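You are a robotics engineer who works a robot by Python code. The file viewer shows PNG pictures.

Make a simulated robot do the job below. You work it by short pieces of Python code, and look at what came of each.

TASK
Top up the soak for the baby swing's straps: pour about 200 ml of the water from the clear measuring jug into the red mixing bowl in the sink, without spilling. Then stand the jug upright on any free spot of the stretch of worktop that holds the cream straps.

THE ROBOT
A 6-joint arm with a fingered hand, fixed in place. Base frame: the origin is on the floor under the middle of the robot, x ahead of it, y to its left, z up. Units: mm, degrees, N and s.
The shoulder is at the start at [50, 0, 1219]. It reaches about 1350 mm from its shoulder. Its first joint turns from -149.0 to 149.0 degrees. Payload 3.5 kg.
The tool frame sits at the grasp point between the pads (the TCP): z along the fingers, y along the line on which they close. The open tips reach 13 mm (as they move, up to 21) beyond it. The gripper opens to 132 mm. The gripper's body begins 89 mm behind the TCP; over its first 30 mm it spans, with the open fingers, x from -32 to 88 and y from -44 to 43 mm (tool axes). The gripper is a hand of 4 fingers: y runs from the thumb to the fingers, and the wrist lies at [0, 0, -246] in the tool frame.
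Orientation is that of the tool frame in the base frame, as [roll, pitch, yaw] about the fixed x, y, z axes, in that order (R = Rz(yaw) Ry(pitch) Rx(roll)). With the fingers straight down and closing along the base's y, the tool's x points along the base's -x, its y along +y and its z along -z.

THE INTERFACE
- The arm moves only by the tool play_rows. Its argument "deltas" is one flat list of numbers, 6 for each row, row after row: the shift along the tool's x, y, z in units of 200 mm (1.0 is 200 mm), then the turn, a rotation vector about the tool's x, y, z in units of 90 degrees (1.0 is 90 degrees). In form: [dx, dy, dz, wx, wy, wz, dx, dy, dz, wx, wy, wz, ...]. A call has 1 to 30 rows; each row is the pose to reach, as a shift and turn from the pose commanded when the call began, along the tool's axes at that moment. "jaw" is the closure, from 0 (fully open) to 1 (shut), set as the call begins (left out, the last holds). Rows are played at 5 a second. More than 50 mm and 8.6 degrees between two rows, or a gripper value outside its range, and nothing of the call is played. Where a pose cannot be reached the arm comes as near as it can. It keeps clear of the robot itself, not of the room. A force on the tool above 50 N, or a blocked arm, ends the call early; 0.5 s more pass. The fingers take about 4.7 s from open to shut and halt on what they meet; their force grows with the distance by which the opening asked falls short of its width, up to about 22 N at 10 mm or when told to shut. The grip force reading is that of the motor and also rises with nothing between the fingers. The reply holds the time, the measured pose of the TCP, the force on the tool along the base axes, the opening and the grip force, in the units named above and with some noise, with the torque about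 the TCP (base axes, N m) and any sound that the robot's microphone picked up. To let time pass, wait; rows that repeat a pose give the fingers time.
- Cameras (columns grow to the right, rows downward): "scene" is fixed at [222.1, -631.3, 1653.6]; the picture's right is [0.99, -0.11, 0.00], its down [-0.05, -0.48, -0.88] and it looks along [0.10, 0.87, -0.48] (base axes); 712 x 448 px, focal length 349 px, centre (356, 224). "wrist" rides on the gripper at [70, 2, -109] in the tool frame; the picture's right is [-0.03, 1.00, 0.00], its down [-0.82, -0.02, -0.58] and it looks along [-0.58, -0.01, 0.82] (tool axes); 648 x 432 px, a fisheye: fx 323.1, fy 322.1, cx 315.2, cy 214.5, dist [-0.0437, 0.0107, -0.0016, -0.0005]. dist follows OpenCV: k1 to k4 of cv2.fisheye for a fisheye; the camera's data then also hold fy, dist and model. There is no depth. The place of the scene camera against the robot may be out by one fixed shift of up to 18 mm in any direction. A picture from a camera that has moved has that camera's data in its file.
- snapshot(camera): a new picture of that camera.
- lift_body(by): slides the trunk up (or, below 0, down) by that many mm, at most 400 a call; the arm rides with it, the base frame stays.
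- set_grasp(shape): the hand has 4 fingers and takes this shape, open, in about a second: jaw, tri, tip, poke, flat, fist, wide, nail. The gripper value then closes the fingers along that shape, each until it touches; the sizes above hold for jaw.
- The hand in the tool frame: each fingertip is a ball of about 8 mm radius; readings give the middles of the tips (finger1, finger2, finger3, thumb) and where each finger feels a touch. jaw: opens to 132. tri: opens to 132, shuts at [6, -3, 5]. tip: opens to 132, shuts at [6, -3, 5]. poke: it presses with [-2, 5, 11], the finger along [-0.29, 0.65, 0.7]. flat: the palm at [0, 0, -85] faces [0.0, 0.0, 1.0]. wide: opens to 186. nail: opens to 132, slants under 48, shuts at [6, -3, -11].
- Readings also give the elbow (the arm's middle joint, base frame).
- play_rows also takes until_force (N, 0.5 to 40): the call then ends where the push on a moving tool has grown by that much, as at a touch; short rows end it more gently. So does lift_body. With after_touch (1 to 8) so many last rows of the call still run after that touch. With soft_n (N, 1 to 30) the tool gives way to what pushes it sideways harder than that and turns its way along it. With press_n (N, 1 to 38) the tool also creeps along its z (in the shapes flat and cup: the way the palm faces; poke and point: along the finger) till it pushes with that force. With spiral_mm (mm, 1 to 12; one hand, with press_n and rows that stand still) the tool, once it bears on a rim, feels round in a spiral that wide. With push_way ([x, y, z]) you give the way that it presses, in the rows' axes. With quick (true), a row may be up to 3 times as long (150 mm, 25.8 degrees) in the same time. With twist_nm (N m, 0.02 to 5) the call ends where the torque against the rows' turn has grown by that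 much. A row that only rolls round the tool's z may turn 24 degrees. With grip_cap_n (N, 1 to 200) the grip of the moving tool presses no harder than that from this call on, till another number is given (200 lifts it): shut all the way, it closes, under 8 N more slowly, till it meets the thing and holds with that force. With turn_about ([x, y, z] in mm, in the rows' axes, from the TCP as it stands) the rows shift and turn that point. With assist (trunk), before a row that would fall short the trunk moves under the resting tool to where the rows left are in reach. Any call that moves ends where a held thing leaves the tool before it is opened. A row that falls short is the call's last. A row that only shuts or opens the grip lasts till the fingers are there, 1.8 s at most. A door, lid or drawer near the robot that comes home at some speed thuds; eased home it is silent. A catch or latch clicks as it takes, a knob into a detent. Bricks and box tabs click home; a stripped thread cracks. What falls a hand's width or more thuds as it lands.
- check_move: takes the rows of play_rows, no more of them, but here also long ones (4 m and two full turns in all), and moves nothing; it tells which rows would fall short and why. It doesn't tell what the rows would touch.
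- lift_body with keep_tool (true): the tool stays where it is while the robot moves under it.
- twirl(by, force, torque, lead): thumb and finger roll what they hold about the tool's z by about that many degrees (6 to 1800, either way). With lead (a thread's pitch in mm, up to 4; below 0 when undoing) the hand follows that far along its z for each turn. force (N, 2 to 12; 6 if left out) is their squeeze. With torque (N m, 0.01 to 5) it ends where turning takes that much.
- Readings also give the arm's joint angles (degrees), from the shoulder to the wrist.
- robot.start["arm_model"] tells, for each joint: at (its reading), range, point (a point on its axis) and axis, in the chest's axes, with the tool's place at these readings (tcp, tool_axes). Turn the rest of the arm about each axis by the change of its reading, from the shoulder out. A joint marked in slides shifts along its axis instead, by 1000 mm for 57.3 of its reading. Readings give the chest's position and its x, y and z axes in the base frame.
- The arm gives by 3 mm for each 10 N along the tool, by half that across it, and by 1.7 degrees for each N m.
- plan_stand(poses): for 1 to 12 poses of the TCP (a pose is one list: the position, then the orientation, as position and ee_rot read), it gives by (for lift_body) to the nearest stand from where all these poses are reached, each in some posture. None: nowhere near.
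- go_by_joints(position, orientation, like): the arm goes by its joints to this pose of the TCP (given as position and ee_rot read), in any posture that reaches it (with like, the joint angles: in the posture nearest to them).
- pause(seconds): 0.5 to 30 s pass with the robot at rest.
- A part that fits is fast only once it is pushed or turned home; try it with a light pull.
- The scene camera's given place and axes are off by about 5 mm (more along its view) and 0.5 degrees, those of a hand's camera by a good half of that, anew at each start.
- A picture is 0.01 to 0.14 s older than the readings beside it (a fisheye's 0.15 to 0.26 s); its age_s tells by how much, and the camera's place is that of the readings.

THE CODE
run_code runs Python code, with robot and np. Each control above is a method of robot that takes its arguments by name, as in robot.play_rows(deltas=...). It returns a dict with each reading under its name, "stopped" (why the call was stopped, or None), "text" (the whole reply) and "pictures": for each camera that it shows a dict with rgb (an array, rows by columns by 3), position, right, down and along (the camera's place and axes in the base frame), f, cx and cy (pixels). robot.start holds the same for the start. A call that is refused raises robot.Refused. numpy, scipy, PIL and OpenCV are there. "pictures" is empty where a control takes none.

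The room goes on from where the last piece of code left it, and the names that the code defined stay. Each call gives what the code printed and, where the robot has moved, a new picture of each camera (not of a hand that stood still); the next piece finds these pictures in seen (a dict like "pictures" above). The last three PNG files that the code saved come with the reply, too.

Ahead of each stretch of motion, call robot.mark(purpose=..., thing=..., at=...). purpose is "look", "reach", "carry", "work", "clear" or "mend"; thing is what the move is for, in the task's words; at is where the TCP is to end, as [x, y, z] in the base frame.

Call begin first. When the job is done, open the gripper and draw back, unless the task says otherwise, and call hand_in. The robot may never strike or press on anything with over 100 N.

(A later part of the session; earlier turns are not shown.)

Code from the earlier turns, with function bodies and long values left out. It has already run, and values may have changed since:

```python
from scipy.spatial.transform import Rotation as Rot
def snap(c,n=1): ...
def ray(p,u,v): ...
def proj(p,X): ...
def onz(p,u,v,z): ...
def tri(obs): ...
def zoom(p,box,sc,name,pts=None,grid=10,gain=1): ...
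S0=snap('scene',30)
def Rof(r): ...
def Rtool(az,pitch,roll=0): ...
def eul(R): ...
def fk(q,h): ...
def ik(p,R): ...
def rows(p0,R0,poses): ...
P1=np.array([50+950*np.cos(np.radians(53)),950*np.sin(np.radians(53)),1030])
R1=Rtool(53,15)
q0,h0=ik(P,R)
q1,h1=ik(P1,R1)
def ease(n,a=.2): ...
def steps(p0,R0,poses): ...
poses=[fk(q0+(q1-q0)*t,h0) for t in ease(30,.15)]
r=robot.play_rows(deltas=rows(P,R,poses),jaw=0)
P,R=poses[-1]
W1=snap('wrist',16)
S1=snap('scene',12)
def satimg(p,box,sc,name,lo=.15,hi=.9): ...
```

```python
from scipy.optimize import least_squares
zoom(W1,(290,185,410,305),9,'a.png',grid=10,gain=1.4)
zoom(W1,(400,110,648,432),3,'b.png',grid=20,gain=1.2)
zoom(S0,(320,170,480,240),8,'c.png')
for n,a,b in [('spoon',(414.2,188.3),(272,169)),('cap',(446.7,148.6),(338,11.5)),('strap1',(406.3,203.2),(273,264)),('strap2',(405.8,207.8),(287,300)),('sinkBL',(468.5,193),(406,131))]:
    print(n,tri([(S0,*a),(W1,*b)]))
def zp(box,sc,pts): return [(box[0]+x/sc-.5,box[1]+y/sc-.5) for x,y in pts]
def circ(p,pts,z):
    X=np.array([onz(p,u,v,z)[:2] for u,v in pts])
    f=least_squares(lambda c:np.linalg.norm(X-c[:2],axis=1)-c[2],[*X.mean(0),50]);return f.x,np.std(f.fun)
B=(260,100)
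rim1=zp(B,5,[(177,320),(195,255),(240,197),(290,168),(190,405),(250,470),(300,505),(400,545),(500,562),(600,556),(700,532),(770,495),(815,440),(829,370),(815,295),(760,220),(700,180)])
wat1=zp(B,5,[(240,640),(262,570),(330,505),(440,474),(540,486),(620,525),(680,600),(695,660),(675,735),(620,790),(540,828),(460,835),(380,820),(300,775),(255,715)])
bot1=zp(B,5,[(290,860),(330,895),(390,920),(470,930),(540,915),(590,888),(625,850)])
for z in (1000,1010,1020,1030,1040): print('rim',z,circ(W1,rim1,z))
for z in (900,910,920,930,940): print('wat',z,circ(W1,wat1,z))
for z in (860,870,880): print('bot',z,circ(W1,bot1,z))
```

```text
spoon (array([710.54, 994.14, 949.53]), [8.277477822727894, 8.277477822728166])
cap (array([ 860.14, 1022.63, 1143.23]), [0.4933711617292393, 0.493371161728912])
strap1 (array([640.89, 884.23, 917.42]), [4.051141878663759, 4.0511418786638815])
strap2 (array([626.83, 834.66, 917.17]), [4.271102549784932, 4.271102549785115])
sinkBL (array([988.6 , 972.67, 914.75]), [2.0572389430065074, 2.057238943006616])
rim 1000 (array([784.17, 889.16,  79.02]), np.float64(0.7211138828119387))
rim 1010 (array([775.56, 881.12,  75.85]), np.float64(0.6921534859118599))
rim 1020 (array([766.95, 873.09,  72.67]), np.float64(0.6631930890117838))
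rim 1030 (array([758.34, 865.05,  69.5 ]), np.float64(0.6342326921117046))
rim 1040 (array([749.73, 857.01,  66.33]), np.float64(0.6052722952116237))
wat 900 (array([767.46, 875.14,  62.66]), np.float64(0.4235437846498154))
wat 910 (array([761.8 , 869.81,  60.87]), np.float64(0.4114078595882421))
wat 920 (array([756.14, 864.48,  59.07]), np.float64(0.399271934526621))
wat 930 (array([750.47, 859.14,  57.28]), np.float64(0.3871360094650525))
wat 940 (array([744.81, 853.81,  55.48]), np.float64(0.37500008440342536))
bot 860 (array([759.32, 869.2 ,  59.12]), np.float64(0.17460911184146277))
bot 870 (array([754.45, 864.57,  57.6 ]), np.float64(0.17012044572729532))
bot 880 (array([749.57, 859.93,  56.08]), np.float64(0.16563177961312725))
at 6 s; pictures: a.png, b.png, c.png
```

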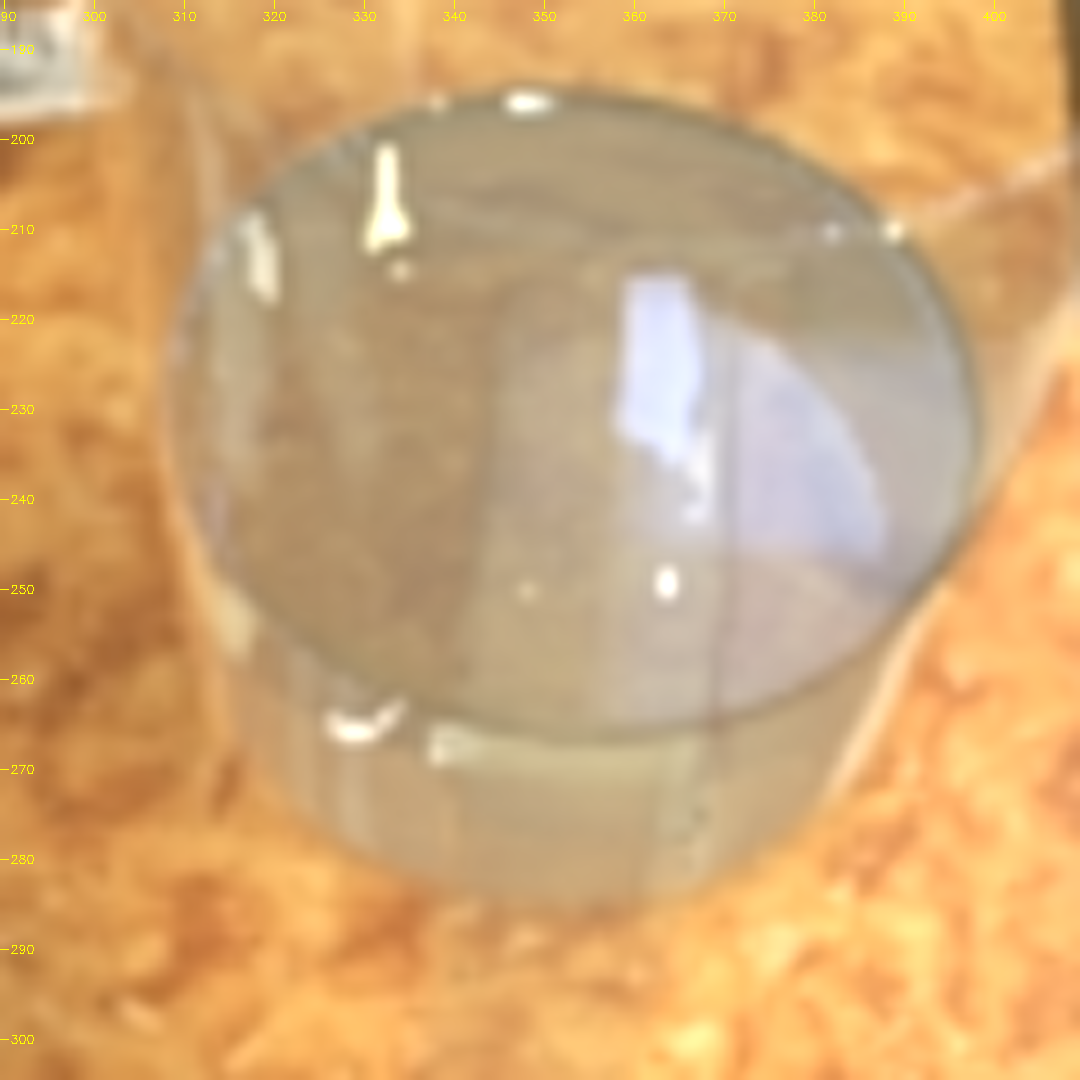

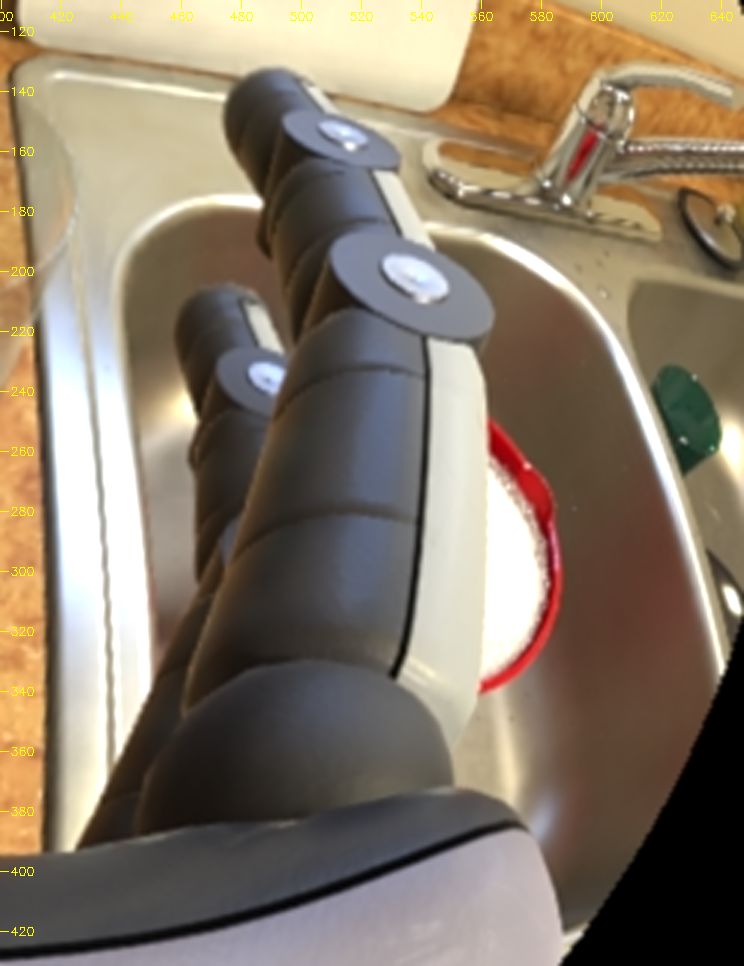

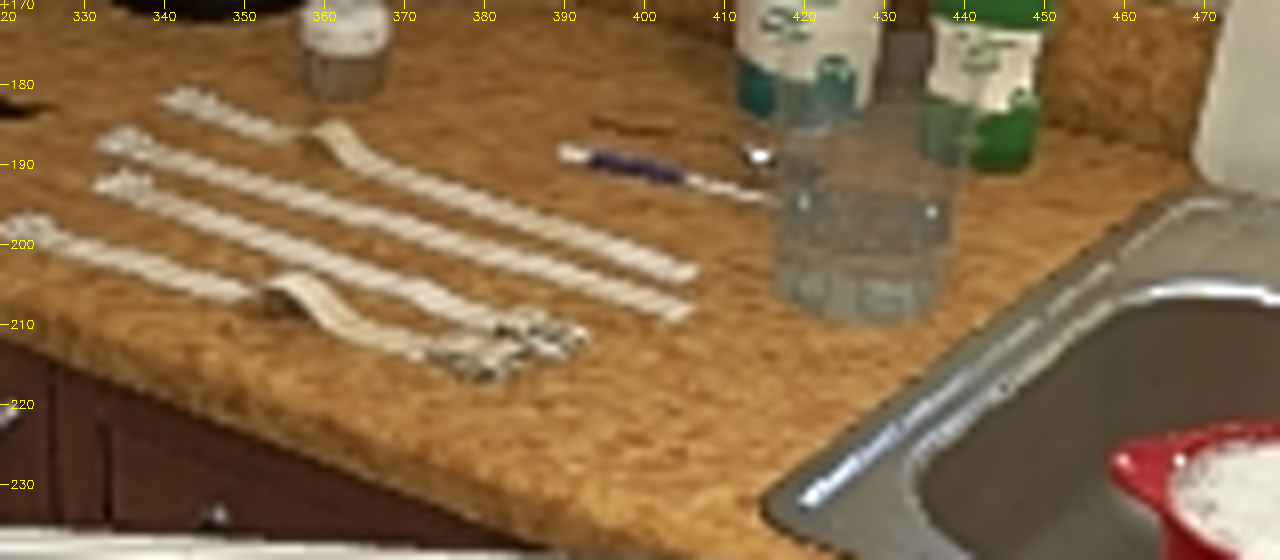

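```python
Pm=np.array(r['position']);Rm=Rof(r)
def totool(p,Pm,Rm):
    q=dict(p);q['position']=Rm.T@(p['position']-Pm)
    for k in('right','down','along'):q[k]=Rm.T@p[k]
    return q
WT=totool(W1,Pm,Rm);print(WT['position'])
def onx(p,u,v,x):
    d=ray(p,u,v);return p['position']+d*(x-p['position'][0])/d[0]
print(proj(WT,r['fingertips']))
for n,a in [('pip',(538,201)),('dip',(513,154))]:
    for x in (26,28,30): print(n,x,onx(WT,*a,x))
print('dip2',[onx(WT,489,235,x) for x in(-10,-8)])
print('base',onx(WT,498,385,18),onx(WT,143,385,18))
for a in [(475,150),(478,165),(485,180),(487,195),(496,215),(493,245),(478,290),(465,335)]: print(a,onx(WT,*a,18))
for z in (1050,1055,1060,1065): print('rim',z,circ(W1,rim1,z),onz(W1,364,118.5,z))
for z in (955,960,965): print('wat',z,circ(W1,wat1,z))
for z in (910,915,920): print('bot',z,circ(W1,bot1,z))
for a in [(345,218),(371,220),(338,268),(368,270),(337,282),(368,283)]: print(a,onz(W1,*a,1045))
zoom(S0,(600,300,712,430),8,'a.png')
satimg(W1,(280,190,420,340),7,'b.png',.15,.75)
satimg(W1,(280,250,420,400),7,'c.png',.18,.42)
```

```text
[  68.1     2.34 -107.48]
[[487.84 154.55]
 [468.74 222.64]
 [160.34 227.22]
 [139.81 163.5 ]]
pip 26 [ 26.    65.67 -43.43]
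pip 28 [ 28.    62.66 -46.47]
pip 30 [ 30.    59.65 -49.52]
dip 26 [ 26.    75.79 -11.06]
dip 28 [ 28.    72.3  -15.64]
dip 30 [ 30.    68.81 -20.22]
dip2 [array([-10.  ,  73.39, -14.53]), array([ -8.  ,  71.58, -16.91])]
base [ 18.    33.18 -89.61] [ 18.   -29.61 -88.51]
(475, 150) [18.   69.6   8.85]
(478, 165) [18.   63.97 -5.73]
(485, 180) [ 18.    61.26 -17.57]
(487, 195) [ 18.    57.07 -27.6 ]
(496, 215) [ 18.    54.9  -38.79]
(493, 245) [ 18.    47.28 -51.99]
(478, 290) [ 18.    36.65 -66.45]
(465, 335) [ 18.    29.71 -77.5 ]
rim 1050 (array([741.12, 848.97,  63.15]), np.float64(0.576311898311556)) [ 796.15  902.09 1050.  ]
rim 1055 (array([736.82, 844.95,  61.57]), np.float64(0.5618316998615127)) [ 790.47  896.73 1055.  ]
rim 1060 (array([732.51, 840.93,  59.98]), np.float64(0.5473515014114816)) [ 784.78  891.38 1060.  ]
rim 1065 (array([728.21, 836.91,  58.39]), np.float64(0.532871302961422)) [ 779.09  886.02 1065.  ]
wat 955 (array([736.31, 845.81,  52.79]), np.float64(0.3567961968110394))
wat 960 (array([733.48, 843.14,  51.89]), np.float64(0.35072823428023764))
wat 965 (array([730.65, 840.48,  50.99]), np.float64(0.3446602717494374))
bot 910 (array([734.96, 846.04,  51.52]), np.float64(0.15216578127060154))
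bot 915 (array([732.52, 843.72,  50.76]), np.float64(0.14992144821349537))
bot 920 (array([730.09, 841.4 ,  50.  ]), np.float64(0.1476771151564192))
(345, 218) [ 686.48  809.25 1045.  ]
(371, 220) [ 701.82  794.33 1045.  ]
(338, 268) [ 651.75  776.47 1045.  ]
(368, 270) [ 667.72  761.27 1045.  ]
(337, 282) [ 643.76  767.91 1045.  ]
(368, 283) [ 660.42  753.24 1045.  ]
at 6 s; pictures: a.png, b.png, c.png
```

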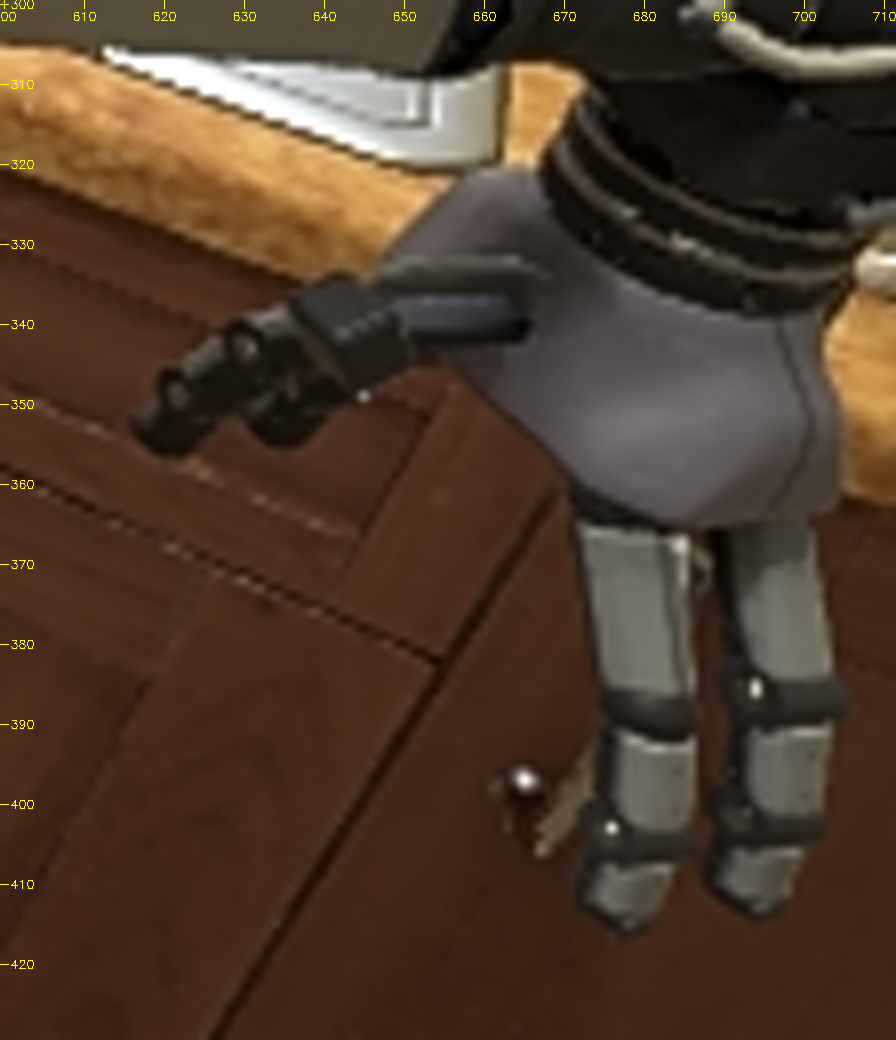

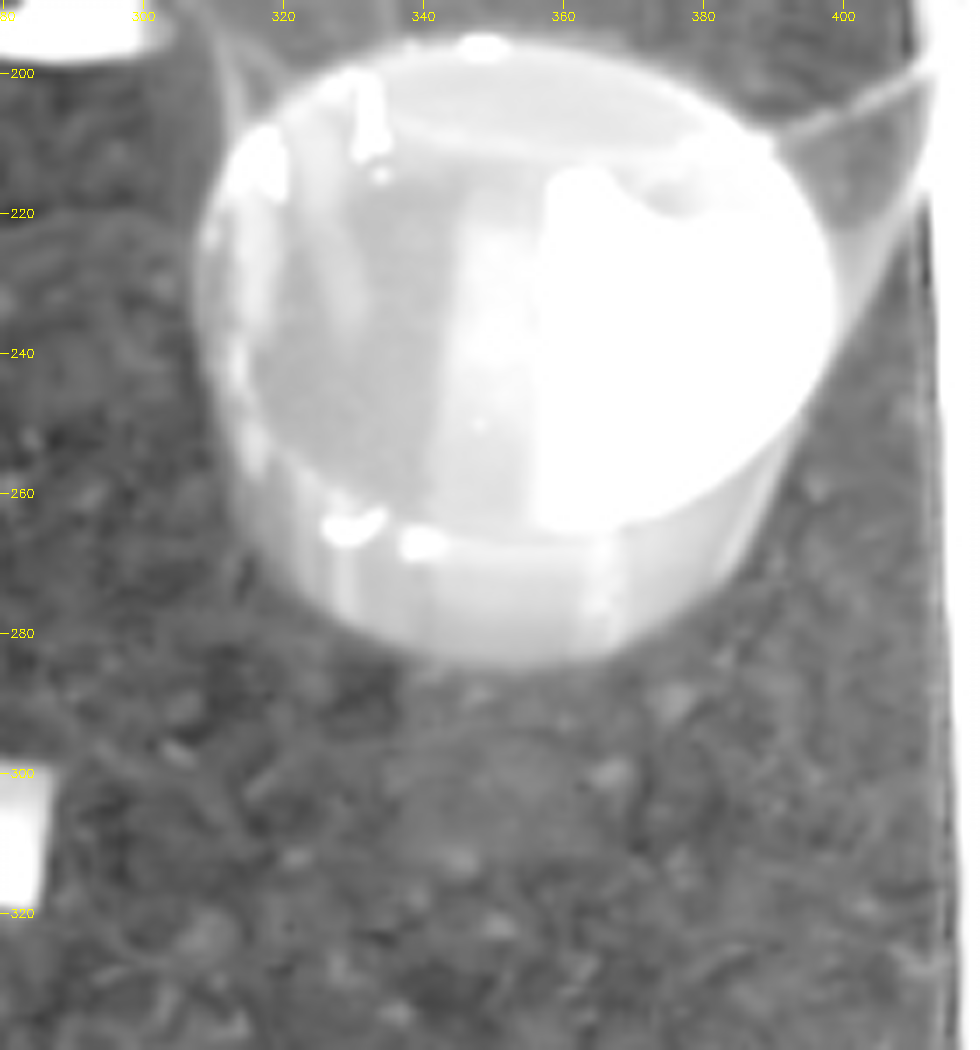

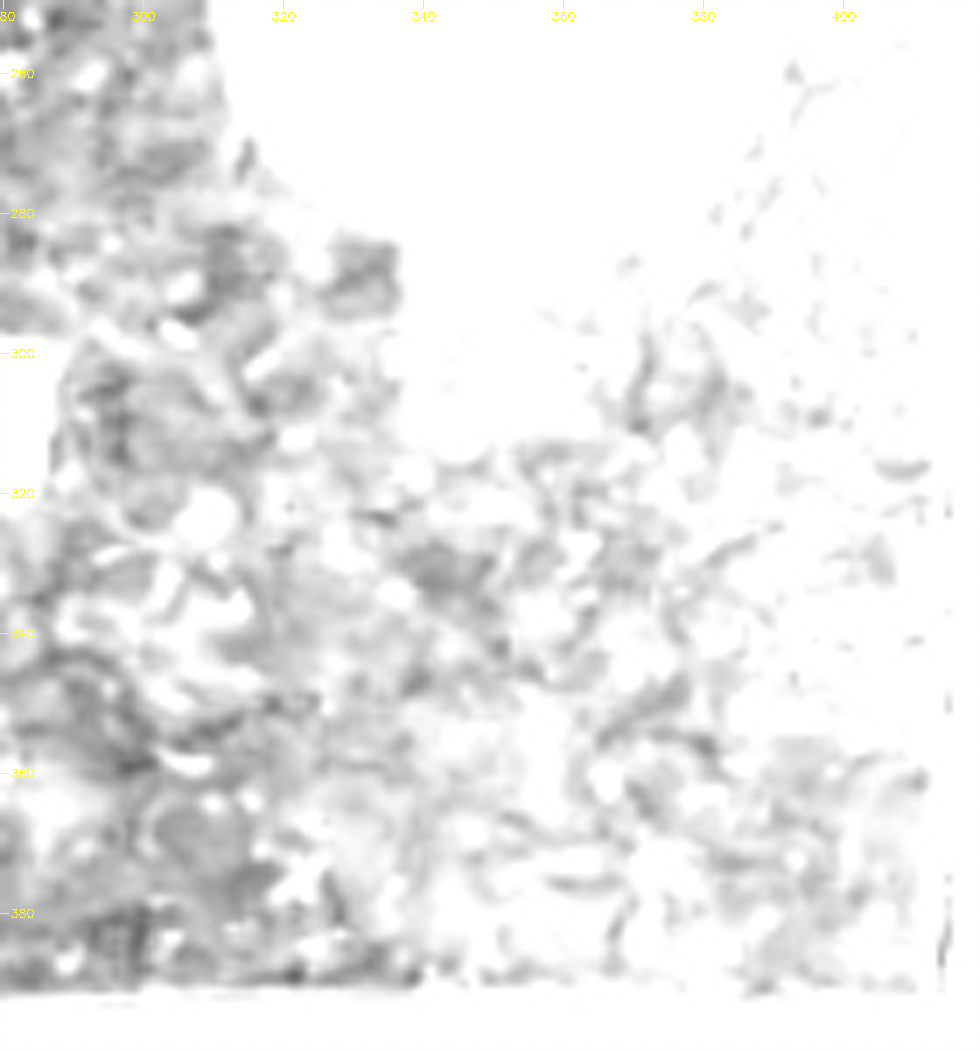

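```python
zoom(S1,(450,212,520,262),16,'a.png')
zoom(W1,(540,235,610,355),9,'b.png')
bs=zp((400,160),7,[(485,447),(520,440),(560,438),(610,441),(660,456),(700,477),(735,568),(700,584),(650,590),(600,587),(550,577),(500,557),(470,535)])
bw=zp((400,110),3,[(492,420),(510,437),(525,458),(556,530),(562,570),(557,620),(535,660),(505,683),(482,693)])
for z in (840,860,870,880,890,900,910,920):
    c,e=circ(S1,bs,z)
    X=np.array([onz(W1,*a,z)[:2] for a in bw])
    print(z,c,round(e,1),circ(W1,bw,z)[0],(np.linalg.norm(X-c[:2],axis=1)-c[2]).round())
print(tri([(S1,509.8,238),(W1,582.5,274)]))
for n,a in [('sinkFL',(414.5,233)),('basinFL',(434,231)),('basinF',(480,252)),('basinFR',(518,257)),('basinBR',(535,225)),('basinBL',(465,206))]:
    print(n,onz(S1,*a,915))
```

```text
840 [966.89 696.07  99.79] 1.8 [980.38 604.06 104.28] [48. 59. 68. 88. 95. 99. 95. 86. 80.]
860 [948.58 663.44  97.34] 1.7 [960.31 608.21  99.18] [26. 33. 39. 52. 57. 59. 56. 49. 44.]
870 [939.43 647.12  96.11] 1.7 [950.27 610.29  96.63] [17. 23. 26. 35. 38. 40. 36. 30. 26.]
880 [930.27 630.81  94.88] 1.7 [940.23 612.36  94.08] [10. 14. 15. 19. 20. 20. 16. 11.  9.]
890 [921.12 614.49  93.66] 1.7 [930.19 614.44  91.53] [ 7.  8.  6.  3.  2.  1. -3. -7. -8.]
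900 [911.97 598.18  92.43] 1.6 [920.15 616.52  88.98] [  7.   5.   1. -11. -15. -19. -23. -24. -23.]
910 [902.81 581.86  91.2 ] 1.6 [910.11 618.6   86.43] [ 10.   5.  -1. -21. -30. -38. -42. -40. -35.]
920 [893.66 565.55  89.98] 1.6 [900.07 620.67  83.88] [ 17.  10.   1. -28. -42. -56. -60. -52. -42.]
(array([1010.45,  561.  ,  887.93]), [0.766692419004432, 0.7666924190041506])
sinkFL [604.02 600.12 915.  ]
basinFL [690.47 607.56 915.  ]
basinF [816.78 431.47 915.  ]
basinFR [944.16 383.35 915.  ]
basinBR [1145.17  610.59  915.  ]
basinBL [913.57 827.39 915.  ]
at 6 s; pictures: a.png, b.png
```

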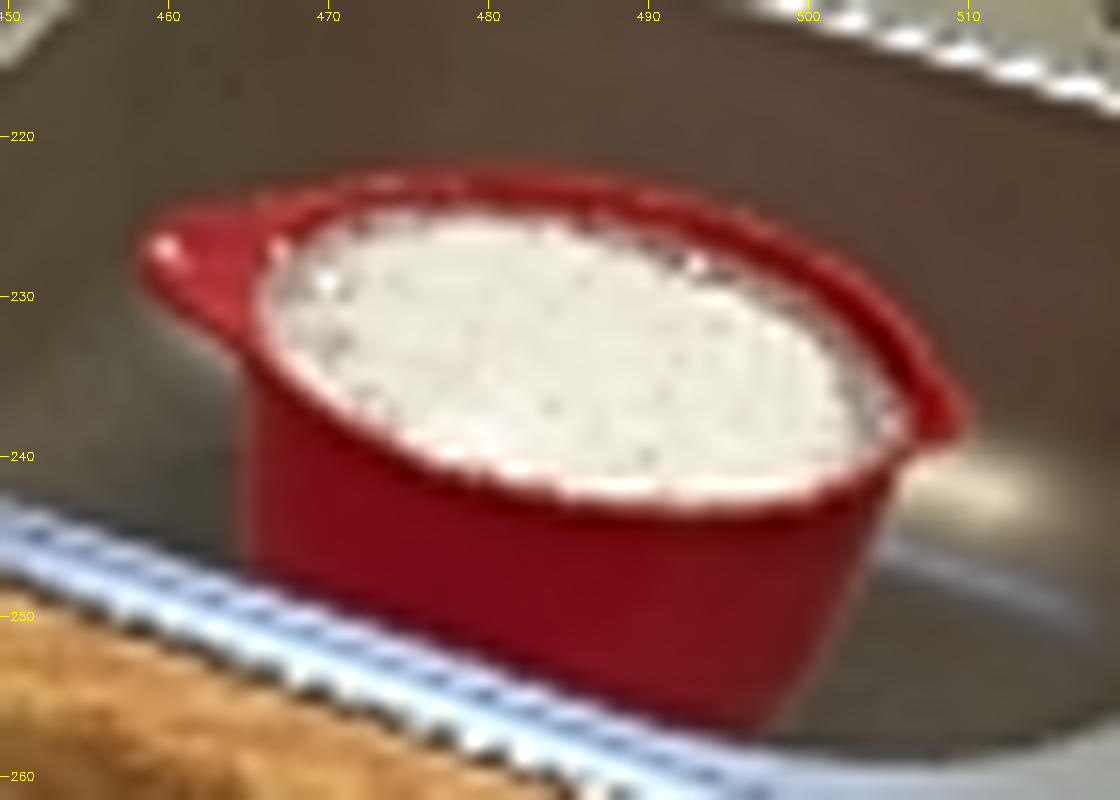

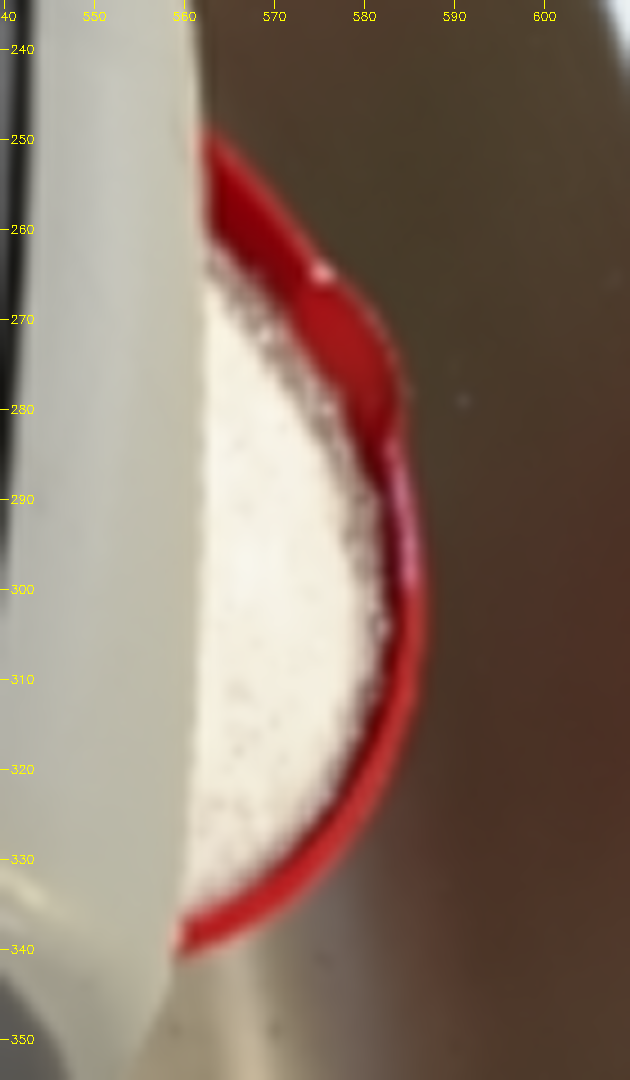

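```python
from scipy.spatial.transform import Slerp
H=h0
JC=np.array([733.,842.5,915.]);JAZ=44.5
U=np.array([np.cos(np.radians(JAZ)),np.sin(np.radians(JAZ)),0])
def wpose(xy,R,h):  # TCP at xy with the wrist at height h
    return np.array([xy[0],xy[1],h+246.4*R[2,2]]),R
def line(p0,R0,xy,R1,h,n,a=.3):
    sl=Slerp([0,1],Rot.from_matrix([R0,R1]))
    return [wpose(p0[:2]+(np.array(xy[:2])-p0[:2])*t,sl(min(t,1)).as_matrix(),h) for t in ease(n,a)]
Rg=Rtool(JAZ,5)
poses=line(P,R,JC-175*U,Rg,H,9)
for p in poses: print(ik(*p))
print(robot.check_move(deltas=rows(P,R,poses))['text'])
robot.mark(purpose='reach',thing='clear measuring jug',at=[float(x) for x in poses[-1][0]-[0,0,185]])
r=robot.play_rows(deltas=rows(P,R,poses),jaw=.4)
P,R=poses[-1];print(P,eul(R));print(r['text'])
W2=snap('wrist',16);r2=r
zoom(W2,(230,130,420,350),5,'a.png',grid=20,gain=1.3);satimg(W2,(230,130,420,350),5,'b.png',.2,.8)
```

```text
(array([-53.06,   0.  ,   6.6 ,   6.6 ,  -1.18, -14.71,  91.2 ]), np.float64(1219.6000000000001))
(array([-53.23,   0.  ,   6.48,   6.48,  -5.03, -13.88,  95.1 ]), np.float64(1219.6000000000001))
(array([-53.51,   0.  ,   6.28,   6.28, -12.39, -12.68, 102.54]), np.float64(1219.6000000000001))
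(array([-53.83,   0.  ,   6.07,   6.07, -22.08, -11.66, 112.32]), np.float64(1219.6000000000001))
(array([-54.15,   0.  ,   5.87,   5.87, -33.28, -11.03, 123.59]), np.float64(1219.6000000000001))
(array([-54.48,   0.  ,   5.68,   5.68, -45.34, -10.87, 135.72]), np.float64(1219.6000000000001))
(array([-54.78,   0.  ,   5.52,   5.52, -56.2 , -11.14, 146.62]), np.float64(1219.6000000000001))
(array([-54.97,   0.  ,   5.43,   5.43, -62.44, -11.5 , 152.9 ]), np.float64(1219.6000000000001))
(array([-55.03,   0.  ,   5.4 ,   5.4 , -64.42, -11.65, 154.89]), np.float64(1219.6000000000001))
every row is in reach
fingertips at the last pose, as now bent (base frame): [[663.0, 671.0, 1215.0], [661.0, 669.0, 1179.0], [557.0, 775.0, 1179.0], [559.0, 777.0, 1215.0]]
[ 608.18  719.84 1198.12] [-180.   -85.    44.5]
time: 8.6
position: [606.4, 720.4, 1197.7]
ee_rot: [-179.7, -85.1, 44.2]
force: [-0.6, 0.2, 0.0]
ft_torque: [0.03, 0.03, 0.02]
width: 77.4
grasp_force: 0.0
shape: jaw
fingertips: [[18.1, 47.3, 5.3], [-18.1, 47.0, 5.2], [-18.7, -47.1, 5.0], [18.2, -48.4, 5.3]]
joint angles: [-55.1, 0.0, 4.2, 6.6, -65.2, -11.7, 155.7]
elbow: [374.5, 468.1, 1217.6]
joints allow a turn about the tool's z of: [20.0, -320.0]
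trunk travel left (down, up): [-884.0, 86.0]
chest position: [1.2, -0.1, 1219.5]
chest axes: [[1.0, 0.0, 0.0001], [0.0, 1.0, 0.0], [-0.0001, 0.0, 1.0]]
at 9 s; pictures: scene, wrist, a.png, b.png
```

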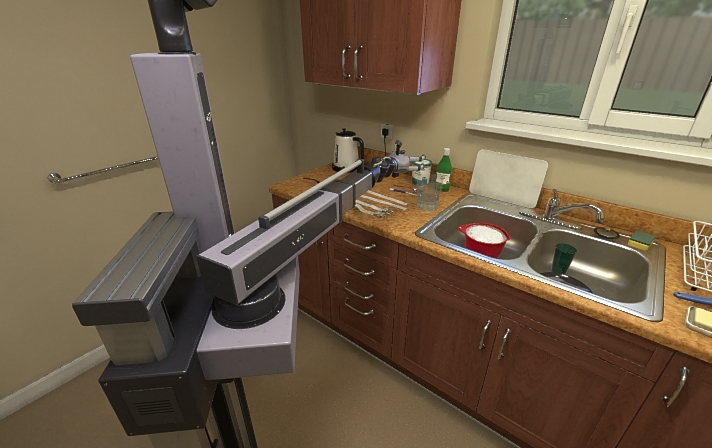

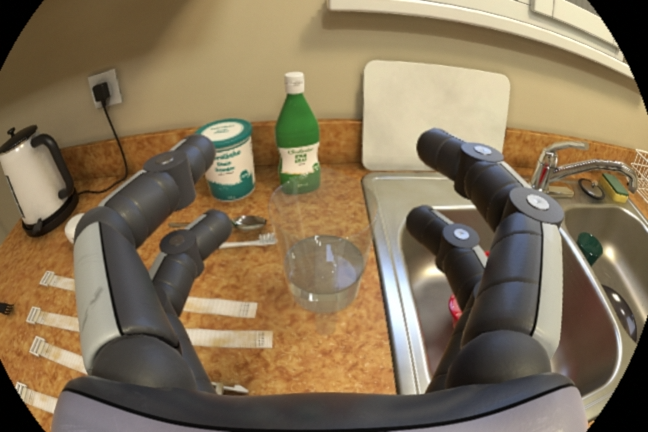

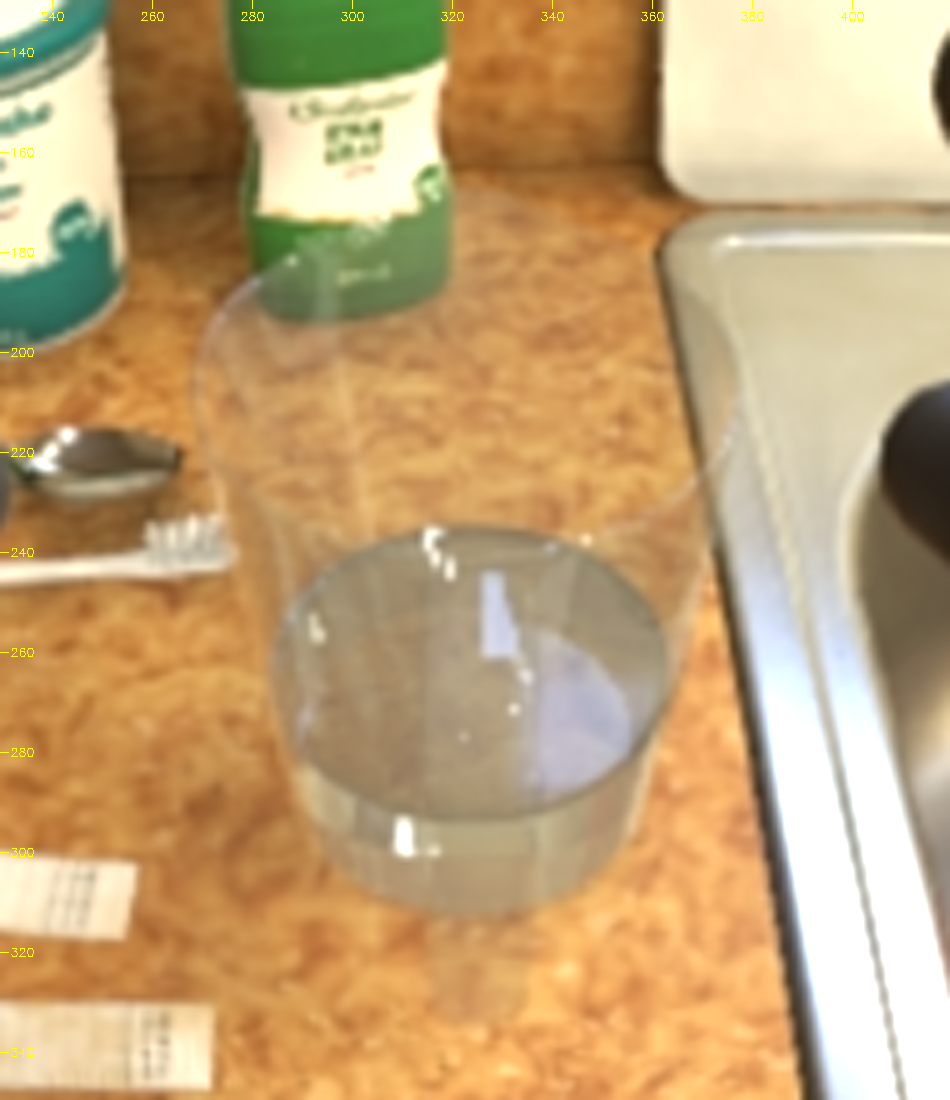

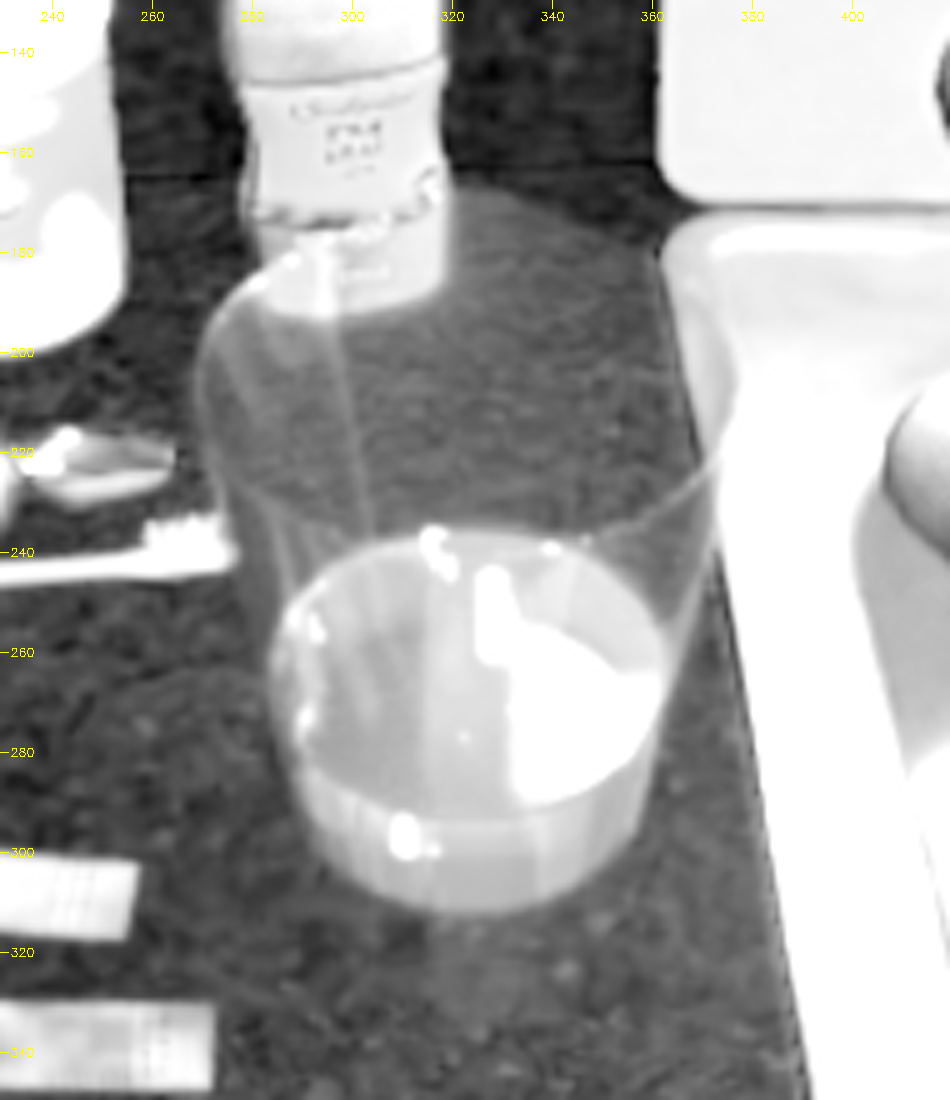

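```python
WT2=totool(W2,np.array(r2['position']),Rof(r2))
print('pip',onx(WT2,538,202,28),'dip',onx(WT2,482,151,27.5),onx(WT2,461,233.5,-8.5))
B=(230,130)
rim2=zp(B,5,[(192,385),(205,330),(245,287),(295,258),(205,450),(250,502),(310,535),(590,540),(650,515),(705,475),(738,400),(730,340),(690,285)])
wat2=zp(B,5,[(270,660),(290,600),(350,550),(460,524),(560,540),(630,585),(670,660),(650,740),(590,797),(480,822),(370,805),(305,760),(280,715)])
bot2=zp(B,5,[(320,845),(360,885),(420,910),(480,915),(540,903),(595,873),(630,835)])
print(tri([(W1,273,264),(W2,256.5,301.5)]),tri([(W1,287,300),(W2,271.8,330)]))
for z in (1055,1060,1065): print('rim',z,circ(W1,rim1,z),circ(W2,rim2,z),onz(W2,322,166.5,z))
for z in (955,960,965): print('wat',z,circ(W1,wat1,z),circ(W2,wat2,z))
for z in (910,915,920): print('bot',z,circ(W1,bot1,z),circ(W2,bot2,z))
def finger(yt):
    t=(74-yt)/27
    J=np.array([[32,-89],[63+2*t*(1-t),-46],[72.5-14*t,-15.5+3*t],[yt,5]]);rad=[11,10,9,8]
    s=np.linspace(0,3,61)
    return np.c_[np.interp(s,range(4),J[:,0]),np.interp(s,range(4),J[:,1])],np.interp(s,range(4),rad),s
def gap(p,u0,v0,tx,yt):
    F,rad,s=finger(yt);c,sn=np.cos(np.radians(p)),np.sin(np.radians(p))
    u=u0+tx*sn+(F[:,1]-5)*c;v=v0+tx*c-(F[:,1]-5)*sn;rr=np.hypot(u,F[:,0])
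    d=np.where(v<144,rr-(50+10.3*v/144),np.hypot(rr-60.3,v-144))-rad
    i=d.argmin();return d[i],s[i],u[i],v[i],d[-1]
for p,u0,v0 in [(50,0,112),(50,0,118),(45,0,100),(45,0,112),(45,0,118),(40,0,112),(40,0,100),(60,0,112)]:
    o=[]
    for tx in(18,-18):
        for yt in np.arange(80,50,-.25):
            g=gap(p,u0,v0,tx,yt)
            if g[0]<=0:break
        o.append(np.r_[yt,g[1:]])
    print(p,u0,v0,*o)
```

```text
pip [ 28.    62.05 -48.26] dip [ 27.5   59.24 -15.  ] [ -8.5   58.8  -15.77]
(array([645.25, 880.25, 920.03]), [1.8670543615904514, 1.8670543615905135]) (array([631.91, 833.05, 916.68]), [1.246628274067293, 1.2466282740672243])
rim 1055 (array([736.82, 844.95,  61.57]), np.float64(0.5618316998615127)) (array([736.64, 841.15,  60.92]), np.float64(0.49538292666148825)) [ 791.78  894.04 1055.  ]
rim 1060 (array([732.51, 840.93,  59.98]), np.float64(0.5473515014114816)) (array([732.05, 836.74,  59.53]), np.float64(0.48411910386334617)) [ 785.93  888.42 1060.  ]
rim 1065 (array([728.21, 836.91,  58.39]), np.float64(0.532871302961422)) (array([727.46, 832.32,  58.15]), np.float64(0.4728552810652269)) [ 780.09  882.8  1065.  ]
wat 955 (array([736.31, 845.81,  52.79]), np.float64(0.3567961968110394)) (array([737.85, 842.14,  53.03]), np.float64(0.6644197442332941))
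wat 960 (array([733.48, 843.14,  51.89]), np.float64(0.35072823428023764)) (array([734.68, 839.09,  52.2 ]), np.float64(0.6540349404784901))
wat 965 (array([730.65, 840.48,  50.99]), np.float64(0.3446602717494374)) (array([731.5 , 836.03,  51.37]), np.float64(0.6436501367236604))
bot 910 (array([734.96, 846.04,  51.52]), np.float64(0.15216578127060154)) (array([736.72, 840.57,  49.32]), np.float64(0.20228740663489167))
bot 915 (array([732.52, 843.72,  50.76]), np.float64(0.14992144821349537)) (array([733.96, 837.92,  48.65]), np.float64(0.19951558686737547))
bot 920 (array([730.09, 841.4 ,  50.  ]), np.float64(0.1476771151564192)) (array([731.19, 835.27,  47.97]), np.float64(0.19674376709982722))
50 0 112 [ 72.5    1.65  -6.18 147.37   6.96] [ 63.5    3.   -13.79 100.43  -0.2 ]
50 0 118 [ 68.     1.95   0.04 145.96   2.12] [ 64.     3.   -13.79 106.43  -0.14]
45 0 100 [ 80.     1.1  -21.22 146.68  14.94] [ 62.75   3.   -12.73  87.27  -0.21]
45 0 112 [ 72.25   1.65  -9.23 146.68   6.44] [ 63.75   3.   -12.73  99.27  -0.09]
45 0 118 [ 68.     1.9   -3.5  146.96   1.83] [ 64.25   3.   -12.73 105.27  -0.03]
40 0 112 [ 71.5    1.65 -12.17 145.71   5.43] [ 63.75   3.   -11.57  98.21  -0.23]
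40 0 100 [ 80.     0.95 -29.15 147.95  14.69] [ 63.     3.   -11.57  86.21  -0.11]
60 0 112 [ 72.75   1.65   0.05 147.92   7.75] [ 63.25   3.   -15.59 103.    -0.22]
at 9 s; pictures: none, as the robot has not moved
```

```python
robot.mark(purpose='reach',thing='clear measuring jug',at=[float(x) for x in P-[0,0,200]])
r=robot.lift_body(by=-200);print(r['text'])
H-=200;P=P-[0,0,200]
W3=snap('wrist',16);r3=r
zoom(W3,(215,0,425,210),5,'a.png',grid=20,gain=1.3);satimg(W3,(215,0,425,210),5,'b.png',.2,.9)
```

```text
time: 11.4
position: [607.3, 718.6, 998.2]
ee_rot: [-179.6, -85.0, 44.1]
force: [-0.3, 0.2, 1.0]
ft_torque: [0.03, 0.02, 0.01]
width: 77.4
grasp_force: 0.0
shape: jaw
fingertips: [[18.1, 47.3, 5.3], [-18.1, 47.0, 5.2], [-18.7, -47.1, 5.0], [18.2, -48.4, 5.3]]
joint angles: [-55.1, 0.0, 4.2, 6.6, -64.5, -11.7, 155.0]
elbow: [374.1, 461.9, 1021.3]
trunk travel left (down, up): [-684.0, 286.0]
chest position: [0.1, -1.1, 1020.2]
chest axes: [[1.0, 0.0, 0.0], [0.0, 1.0, 0.0001], [0.0, -0.0001, 1.0]]
at 11 s; pictures: scene, wrist, a.png, b.png
```

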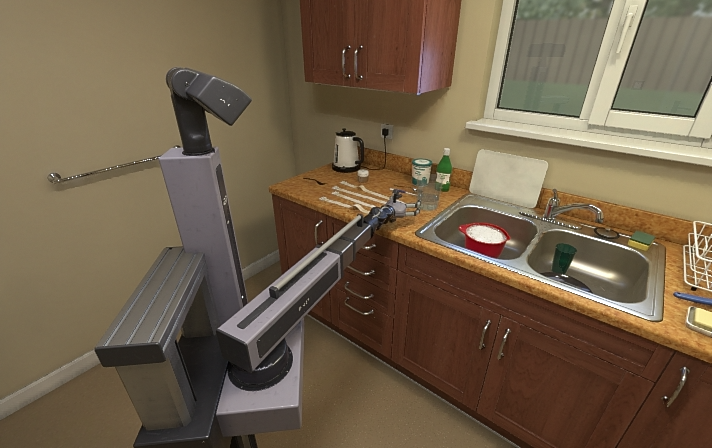

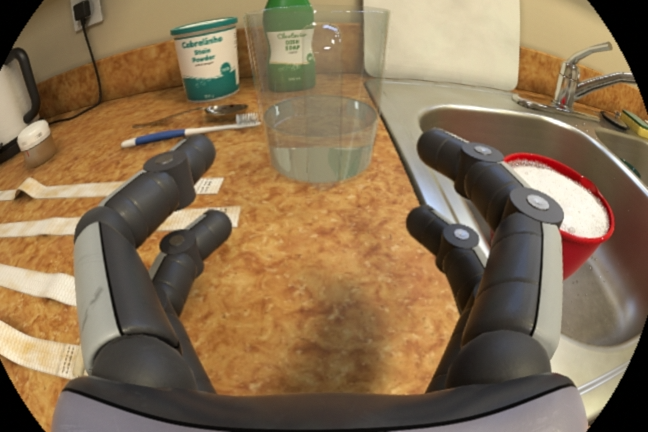

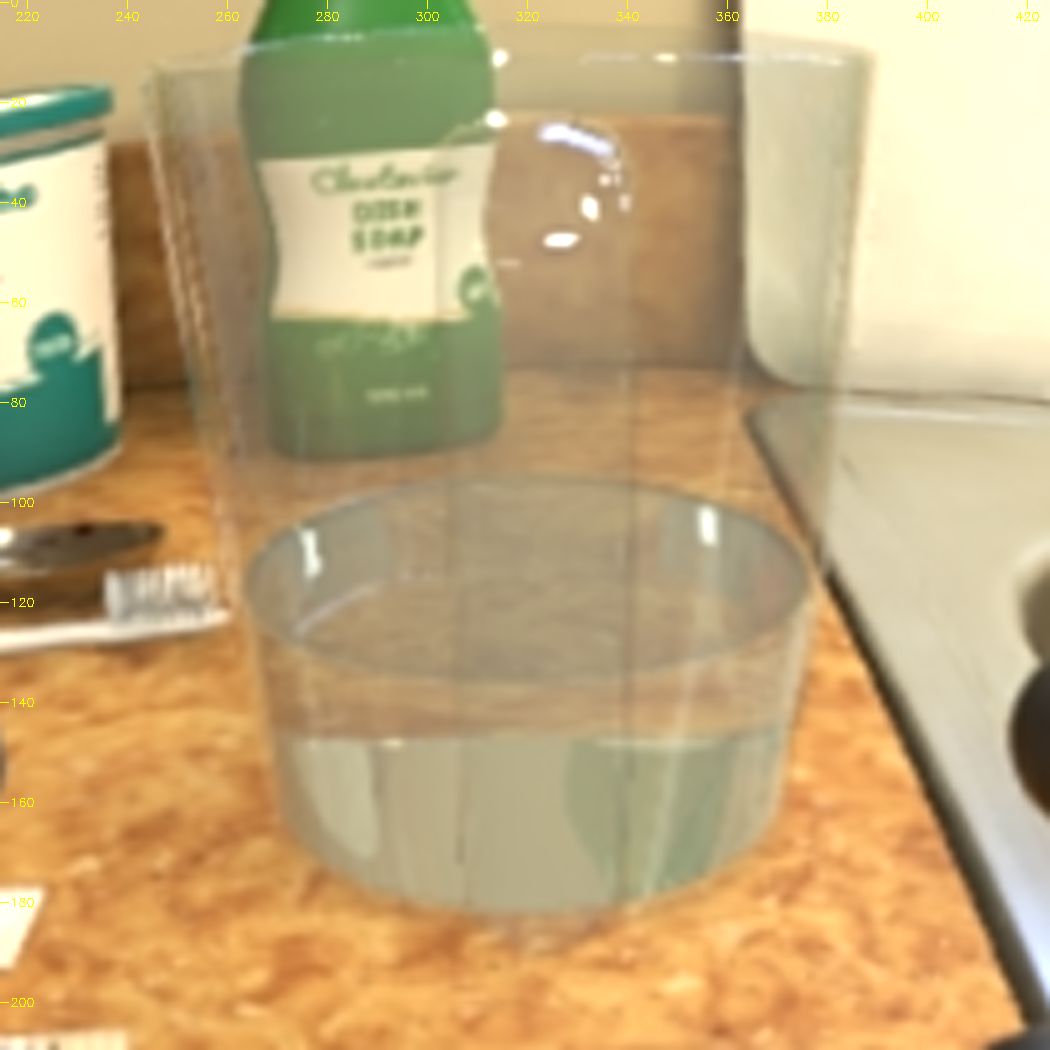

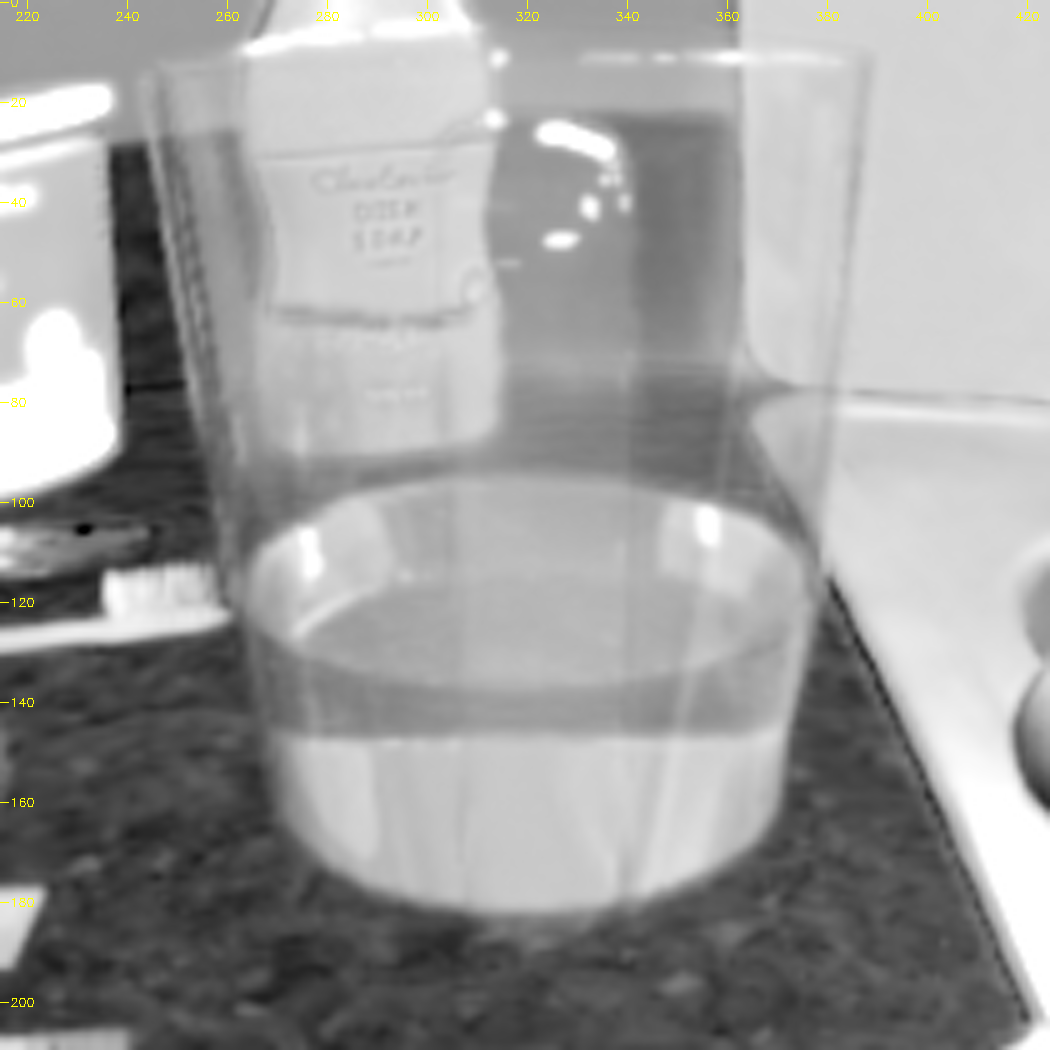

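```python
B=(215,0)
wat3=zp(B,5,[(243,582),(265,540),(330,505),(420,481),(520,472),(640,479),(730,500),(790,535),(810,575),(785,620),(720,655),(630,677),(520,684),(410,677),(320,652),(265,618)])
bot3=zp(B,5,[(290,835),(330,868),(400,897),(470,911),(540,914),(620,905),(700,880),(755,842)])
print(tri([(W1,273,264),(W2,256.5,301.5),(W3,223.3,176.8)]),tri([(W1,287,300),(W2,271.8,330),(W3,240,205.5)]))
def fitc(obs,x0):
    def f(c): return np.concatenate([[np.linalg.norm(onz(p,u,v,c[2])[:2]-c[:2])-c[3] for u,v in pts] for p,pts in obs])
    s=least_squares(f,x0);return s.x,np.std(s.fun)
print('wat',fitc([(W1,wat1),(W2,wat2),(W3,wat3)],[733,840,960,52]))
print('bot',fitc([(W1,bot1),(W2,bot2),(W3,bot3)],[733,840,915,50]))
for z in (958,960,962,964): print('wat3',z,circ(W3,wat3,z))
JC=np.array([733.,839.,915.]);V=np.array([-U[1],U[0],0])
def juv(X): return np.array([(X-JC)@U,(X-JC)@V,X[2]-JC[2]])
X,e=tri([(W1,350,313),(W2,324.5,334),(W3,322,190)]);print('handle end',juv(X),e)
X,e=tri([(W1,353,270),(W2,325,300),(W3,322,50)]);print('handle corner',juv(X),e)
X,e=tri([(W1,364,118.5),(W2,322,166.5),(W3,316,3)]);print('lip',juv(X),e)
def onu(p,a,b,u):
    d=ray(p,a,b);return juv(p['position']+d*(u-(p['position']-JC)@U)/(d@U))
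for u in (-95,-105):
  for a in [(301.5,55),(341,55),(305,110),(340.5,110),(306.5,170),(338.5,170)]: print(u,a,onu(W3,*a,u))
for a in [(242,14),(389.5,10),(252,80),(383,80),(260,120),(378,120)]: print(a,onu(W3,*a,-12))
zoom(W3,(490,135,640,290),7,'a.png',grid=20)
zoom(W3,(285,10,360,200),6,'b.png',grid=20,gain=1.4)
```

```text
(array([646.64, 881.76, 917.06]), [2.505574327862751, 1.288146466224326, 1.3607555079411064]) (array([632.05, 832.01, 918.28]), [1.781906511557189, 0.7761677629917765, 1.143842291264487])
wat (array([731.24, 837.48, 965.69,  51.01]), np.float64(1.5752047567853746))
bot (array([729.51, 836.13, 921.71,  47.68]), np.float64(1.3615101748195804))
wat3 958 (array([746.  , 849.79,  54.66]), np.float64(0.5987870625073349))
wat3 960 (array([742.43, 846.34,  53.73]), np.float64(0.5885862607610463))
wat3 962 (array([738.87, 842.89,  52.8 ]), np.float64(0.5783854590147639))
wat3 964 (array([735.3 , 839.44,  51.86]), np.float64(0.5681846572684845))
handle end [-96.43  -1.49  30.67] [1.850697833205004, 1.592401384345427, 0.6309197556781979]
handle corner [-108.33   -0.59  128.02] [6.5598464455577945, 6.737546278234067, 1.6500273270289192]
lip [ 68.19  -0.28 148.06] [1.502343057676656, 1.573369294405536, 0.07535595910731127]
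-95 (301.5, 55) [-95.     9.   123.53]
-95 (341, 55) [-95.   -12.75 123.14]
-95 (305, 110) [-95.     8.33  89.21]
-95 (340.5, 110) [-95.   -12.66  88.81]
-95 (306.5, 170) [-95.     9.08  46.48]
-95 (338.5, 170) [-95.   -11.97  46.  ]
-105 (301.5, 55) [-105.      8.55  125.58]
-105 (341, 55) [-105.    -11.99  125.22]
-105 (305, 110) [-105.      7.92   93.17]
-105 (340.5, 110) [-105.    -11.9    92.79]
-105 (306.5, 170) [-105.      8.62   52.82]
-105 (338.5, 170) [-105.    -11.26   52.37]
(242, 14) [-12.    58.29 146.09]
(389.5, 10) [-12.   -57.52 146.82]
(252, 80) [-12.    55.16  86.94]
(383, 80) [-12.   -54.65  84.46]
(260, 120) [-12.    52.01  48.62]
(378, 120) [-12.   -52.53  46.29]
at 11 s; pictures: a.png, b.png
```

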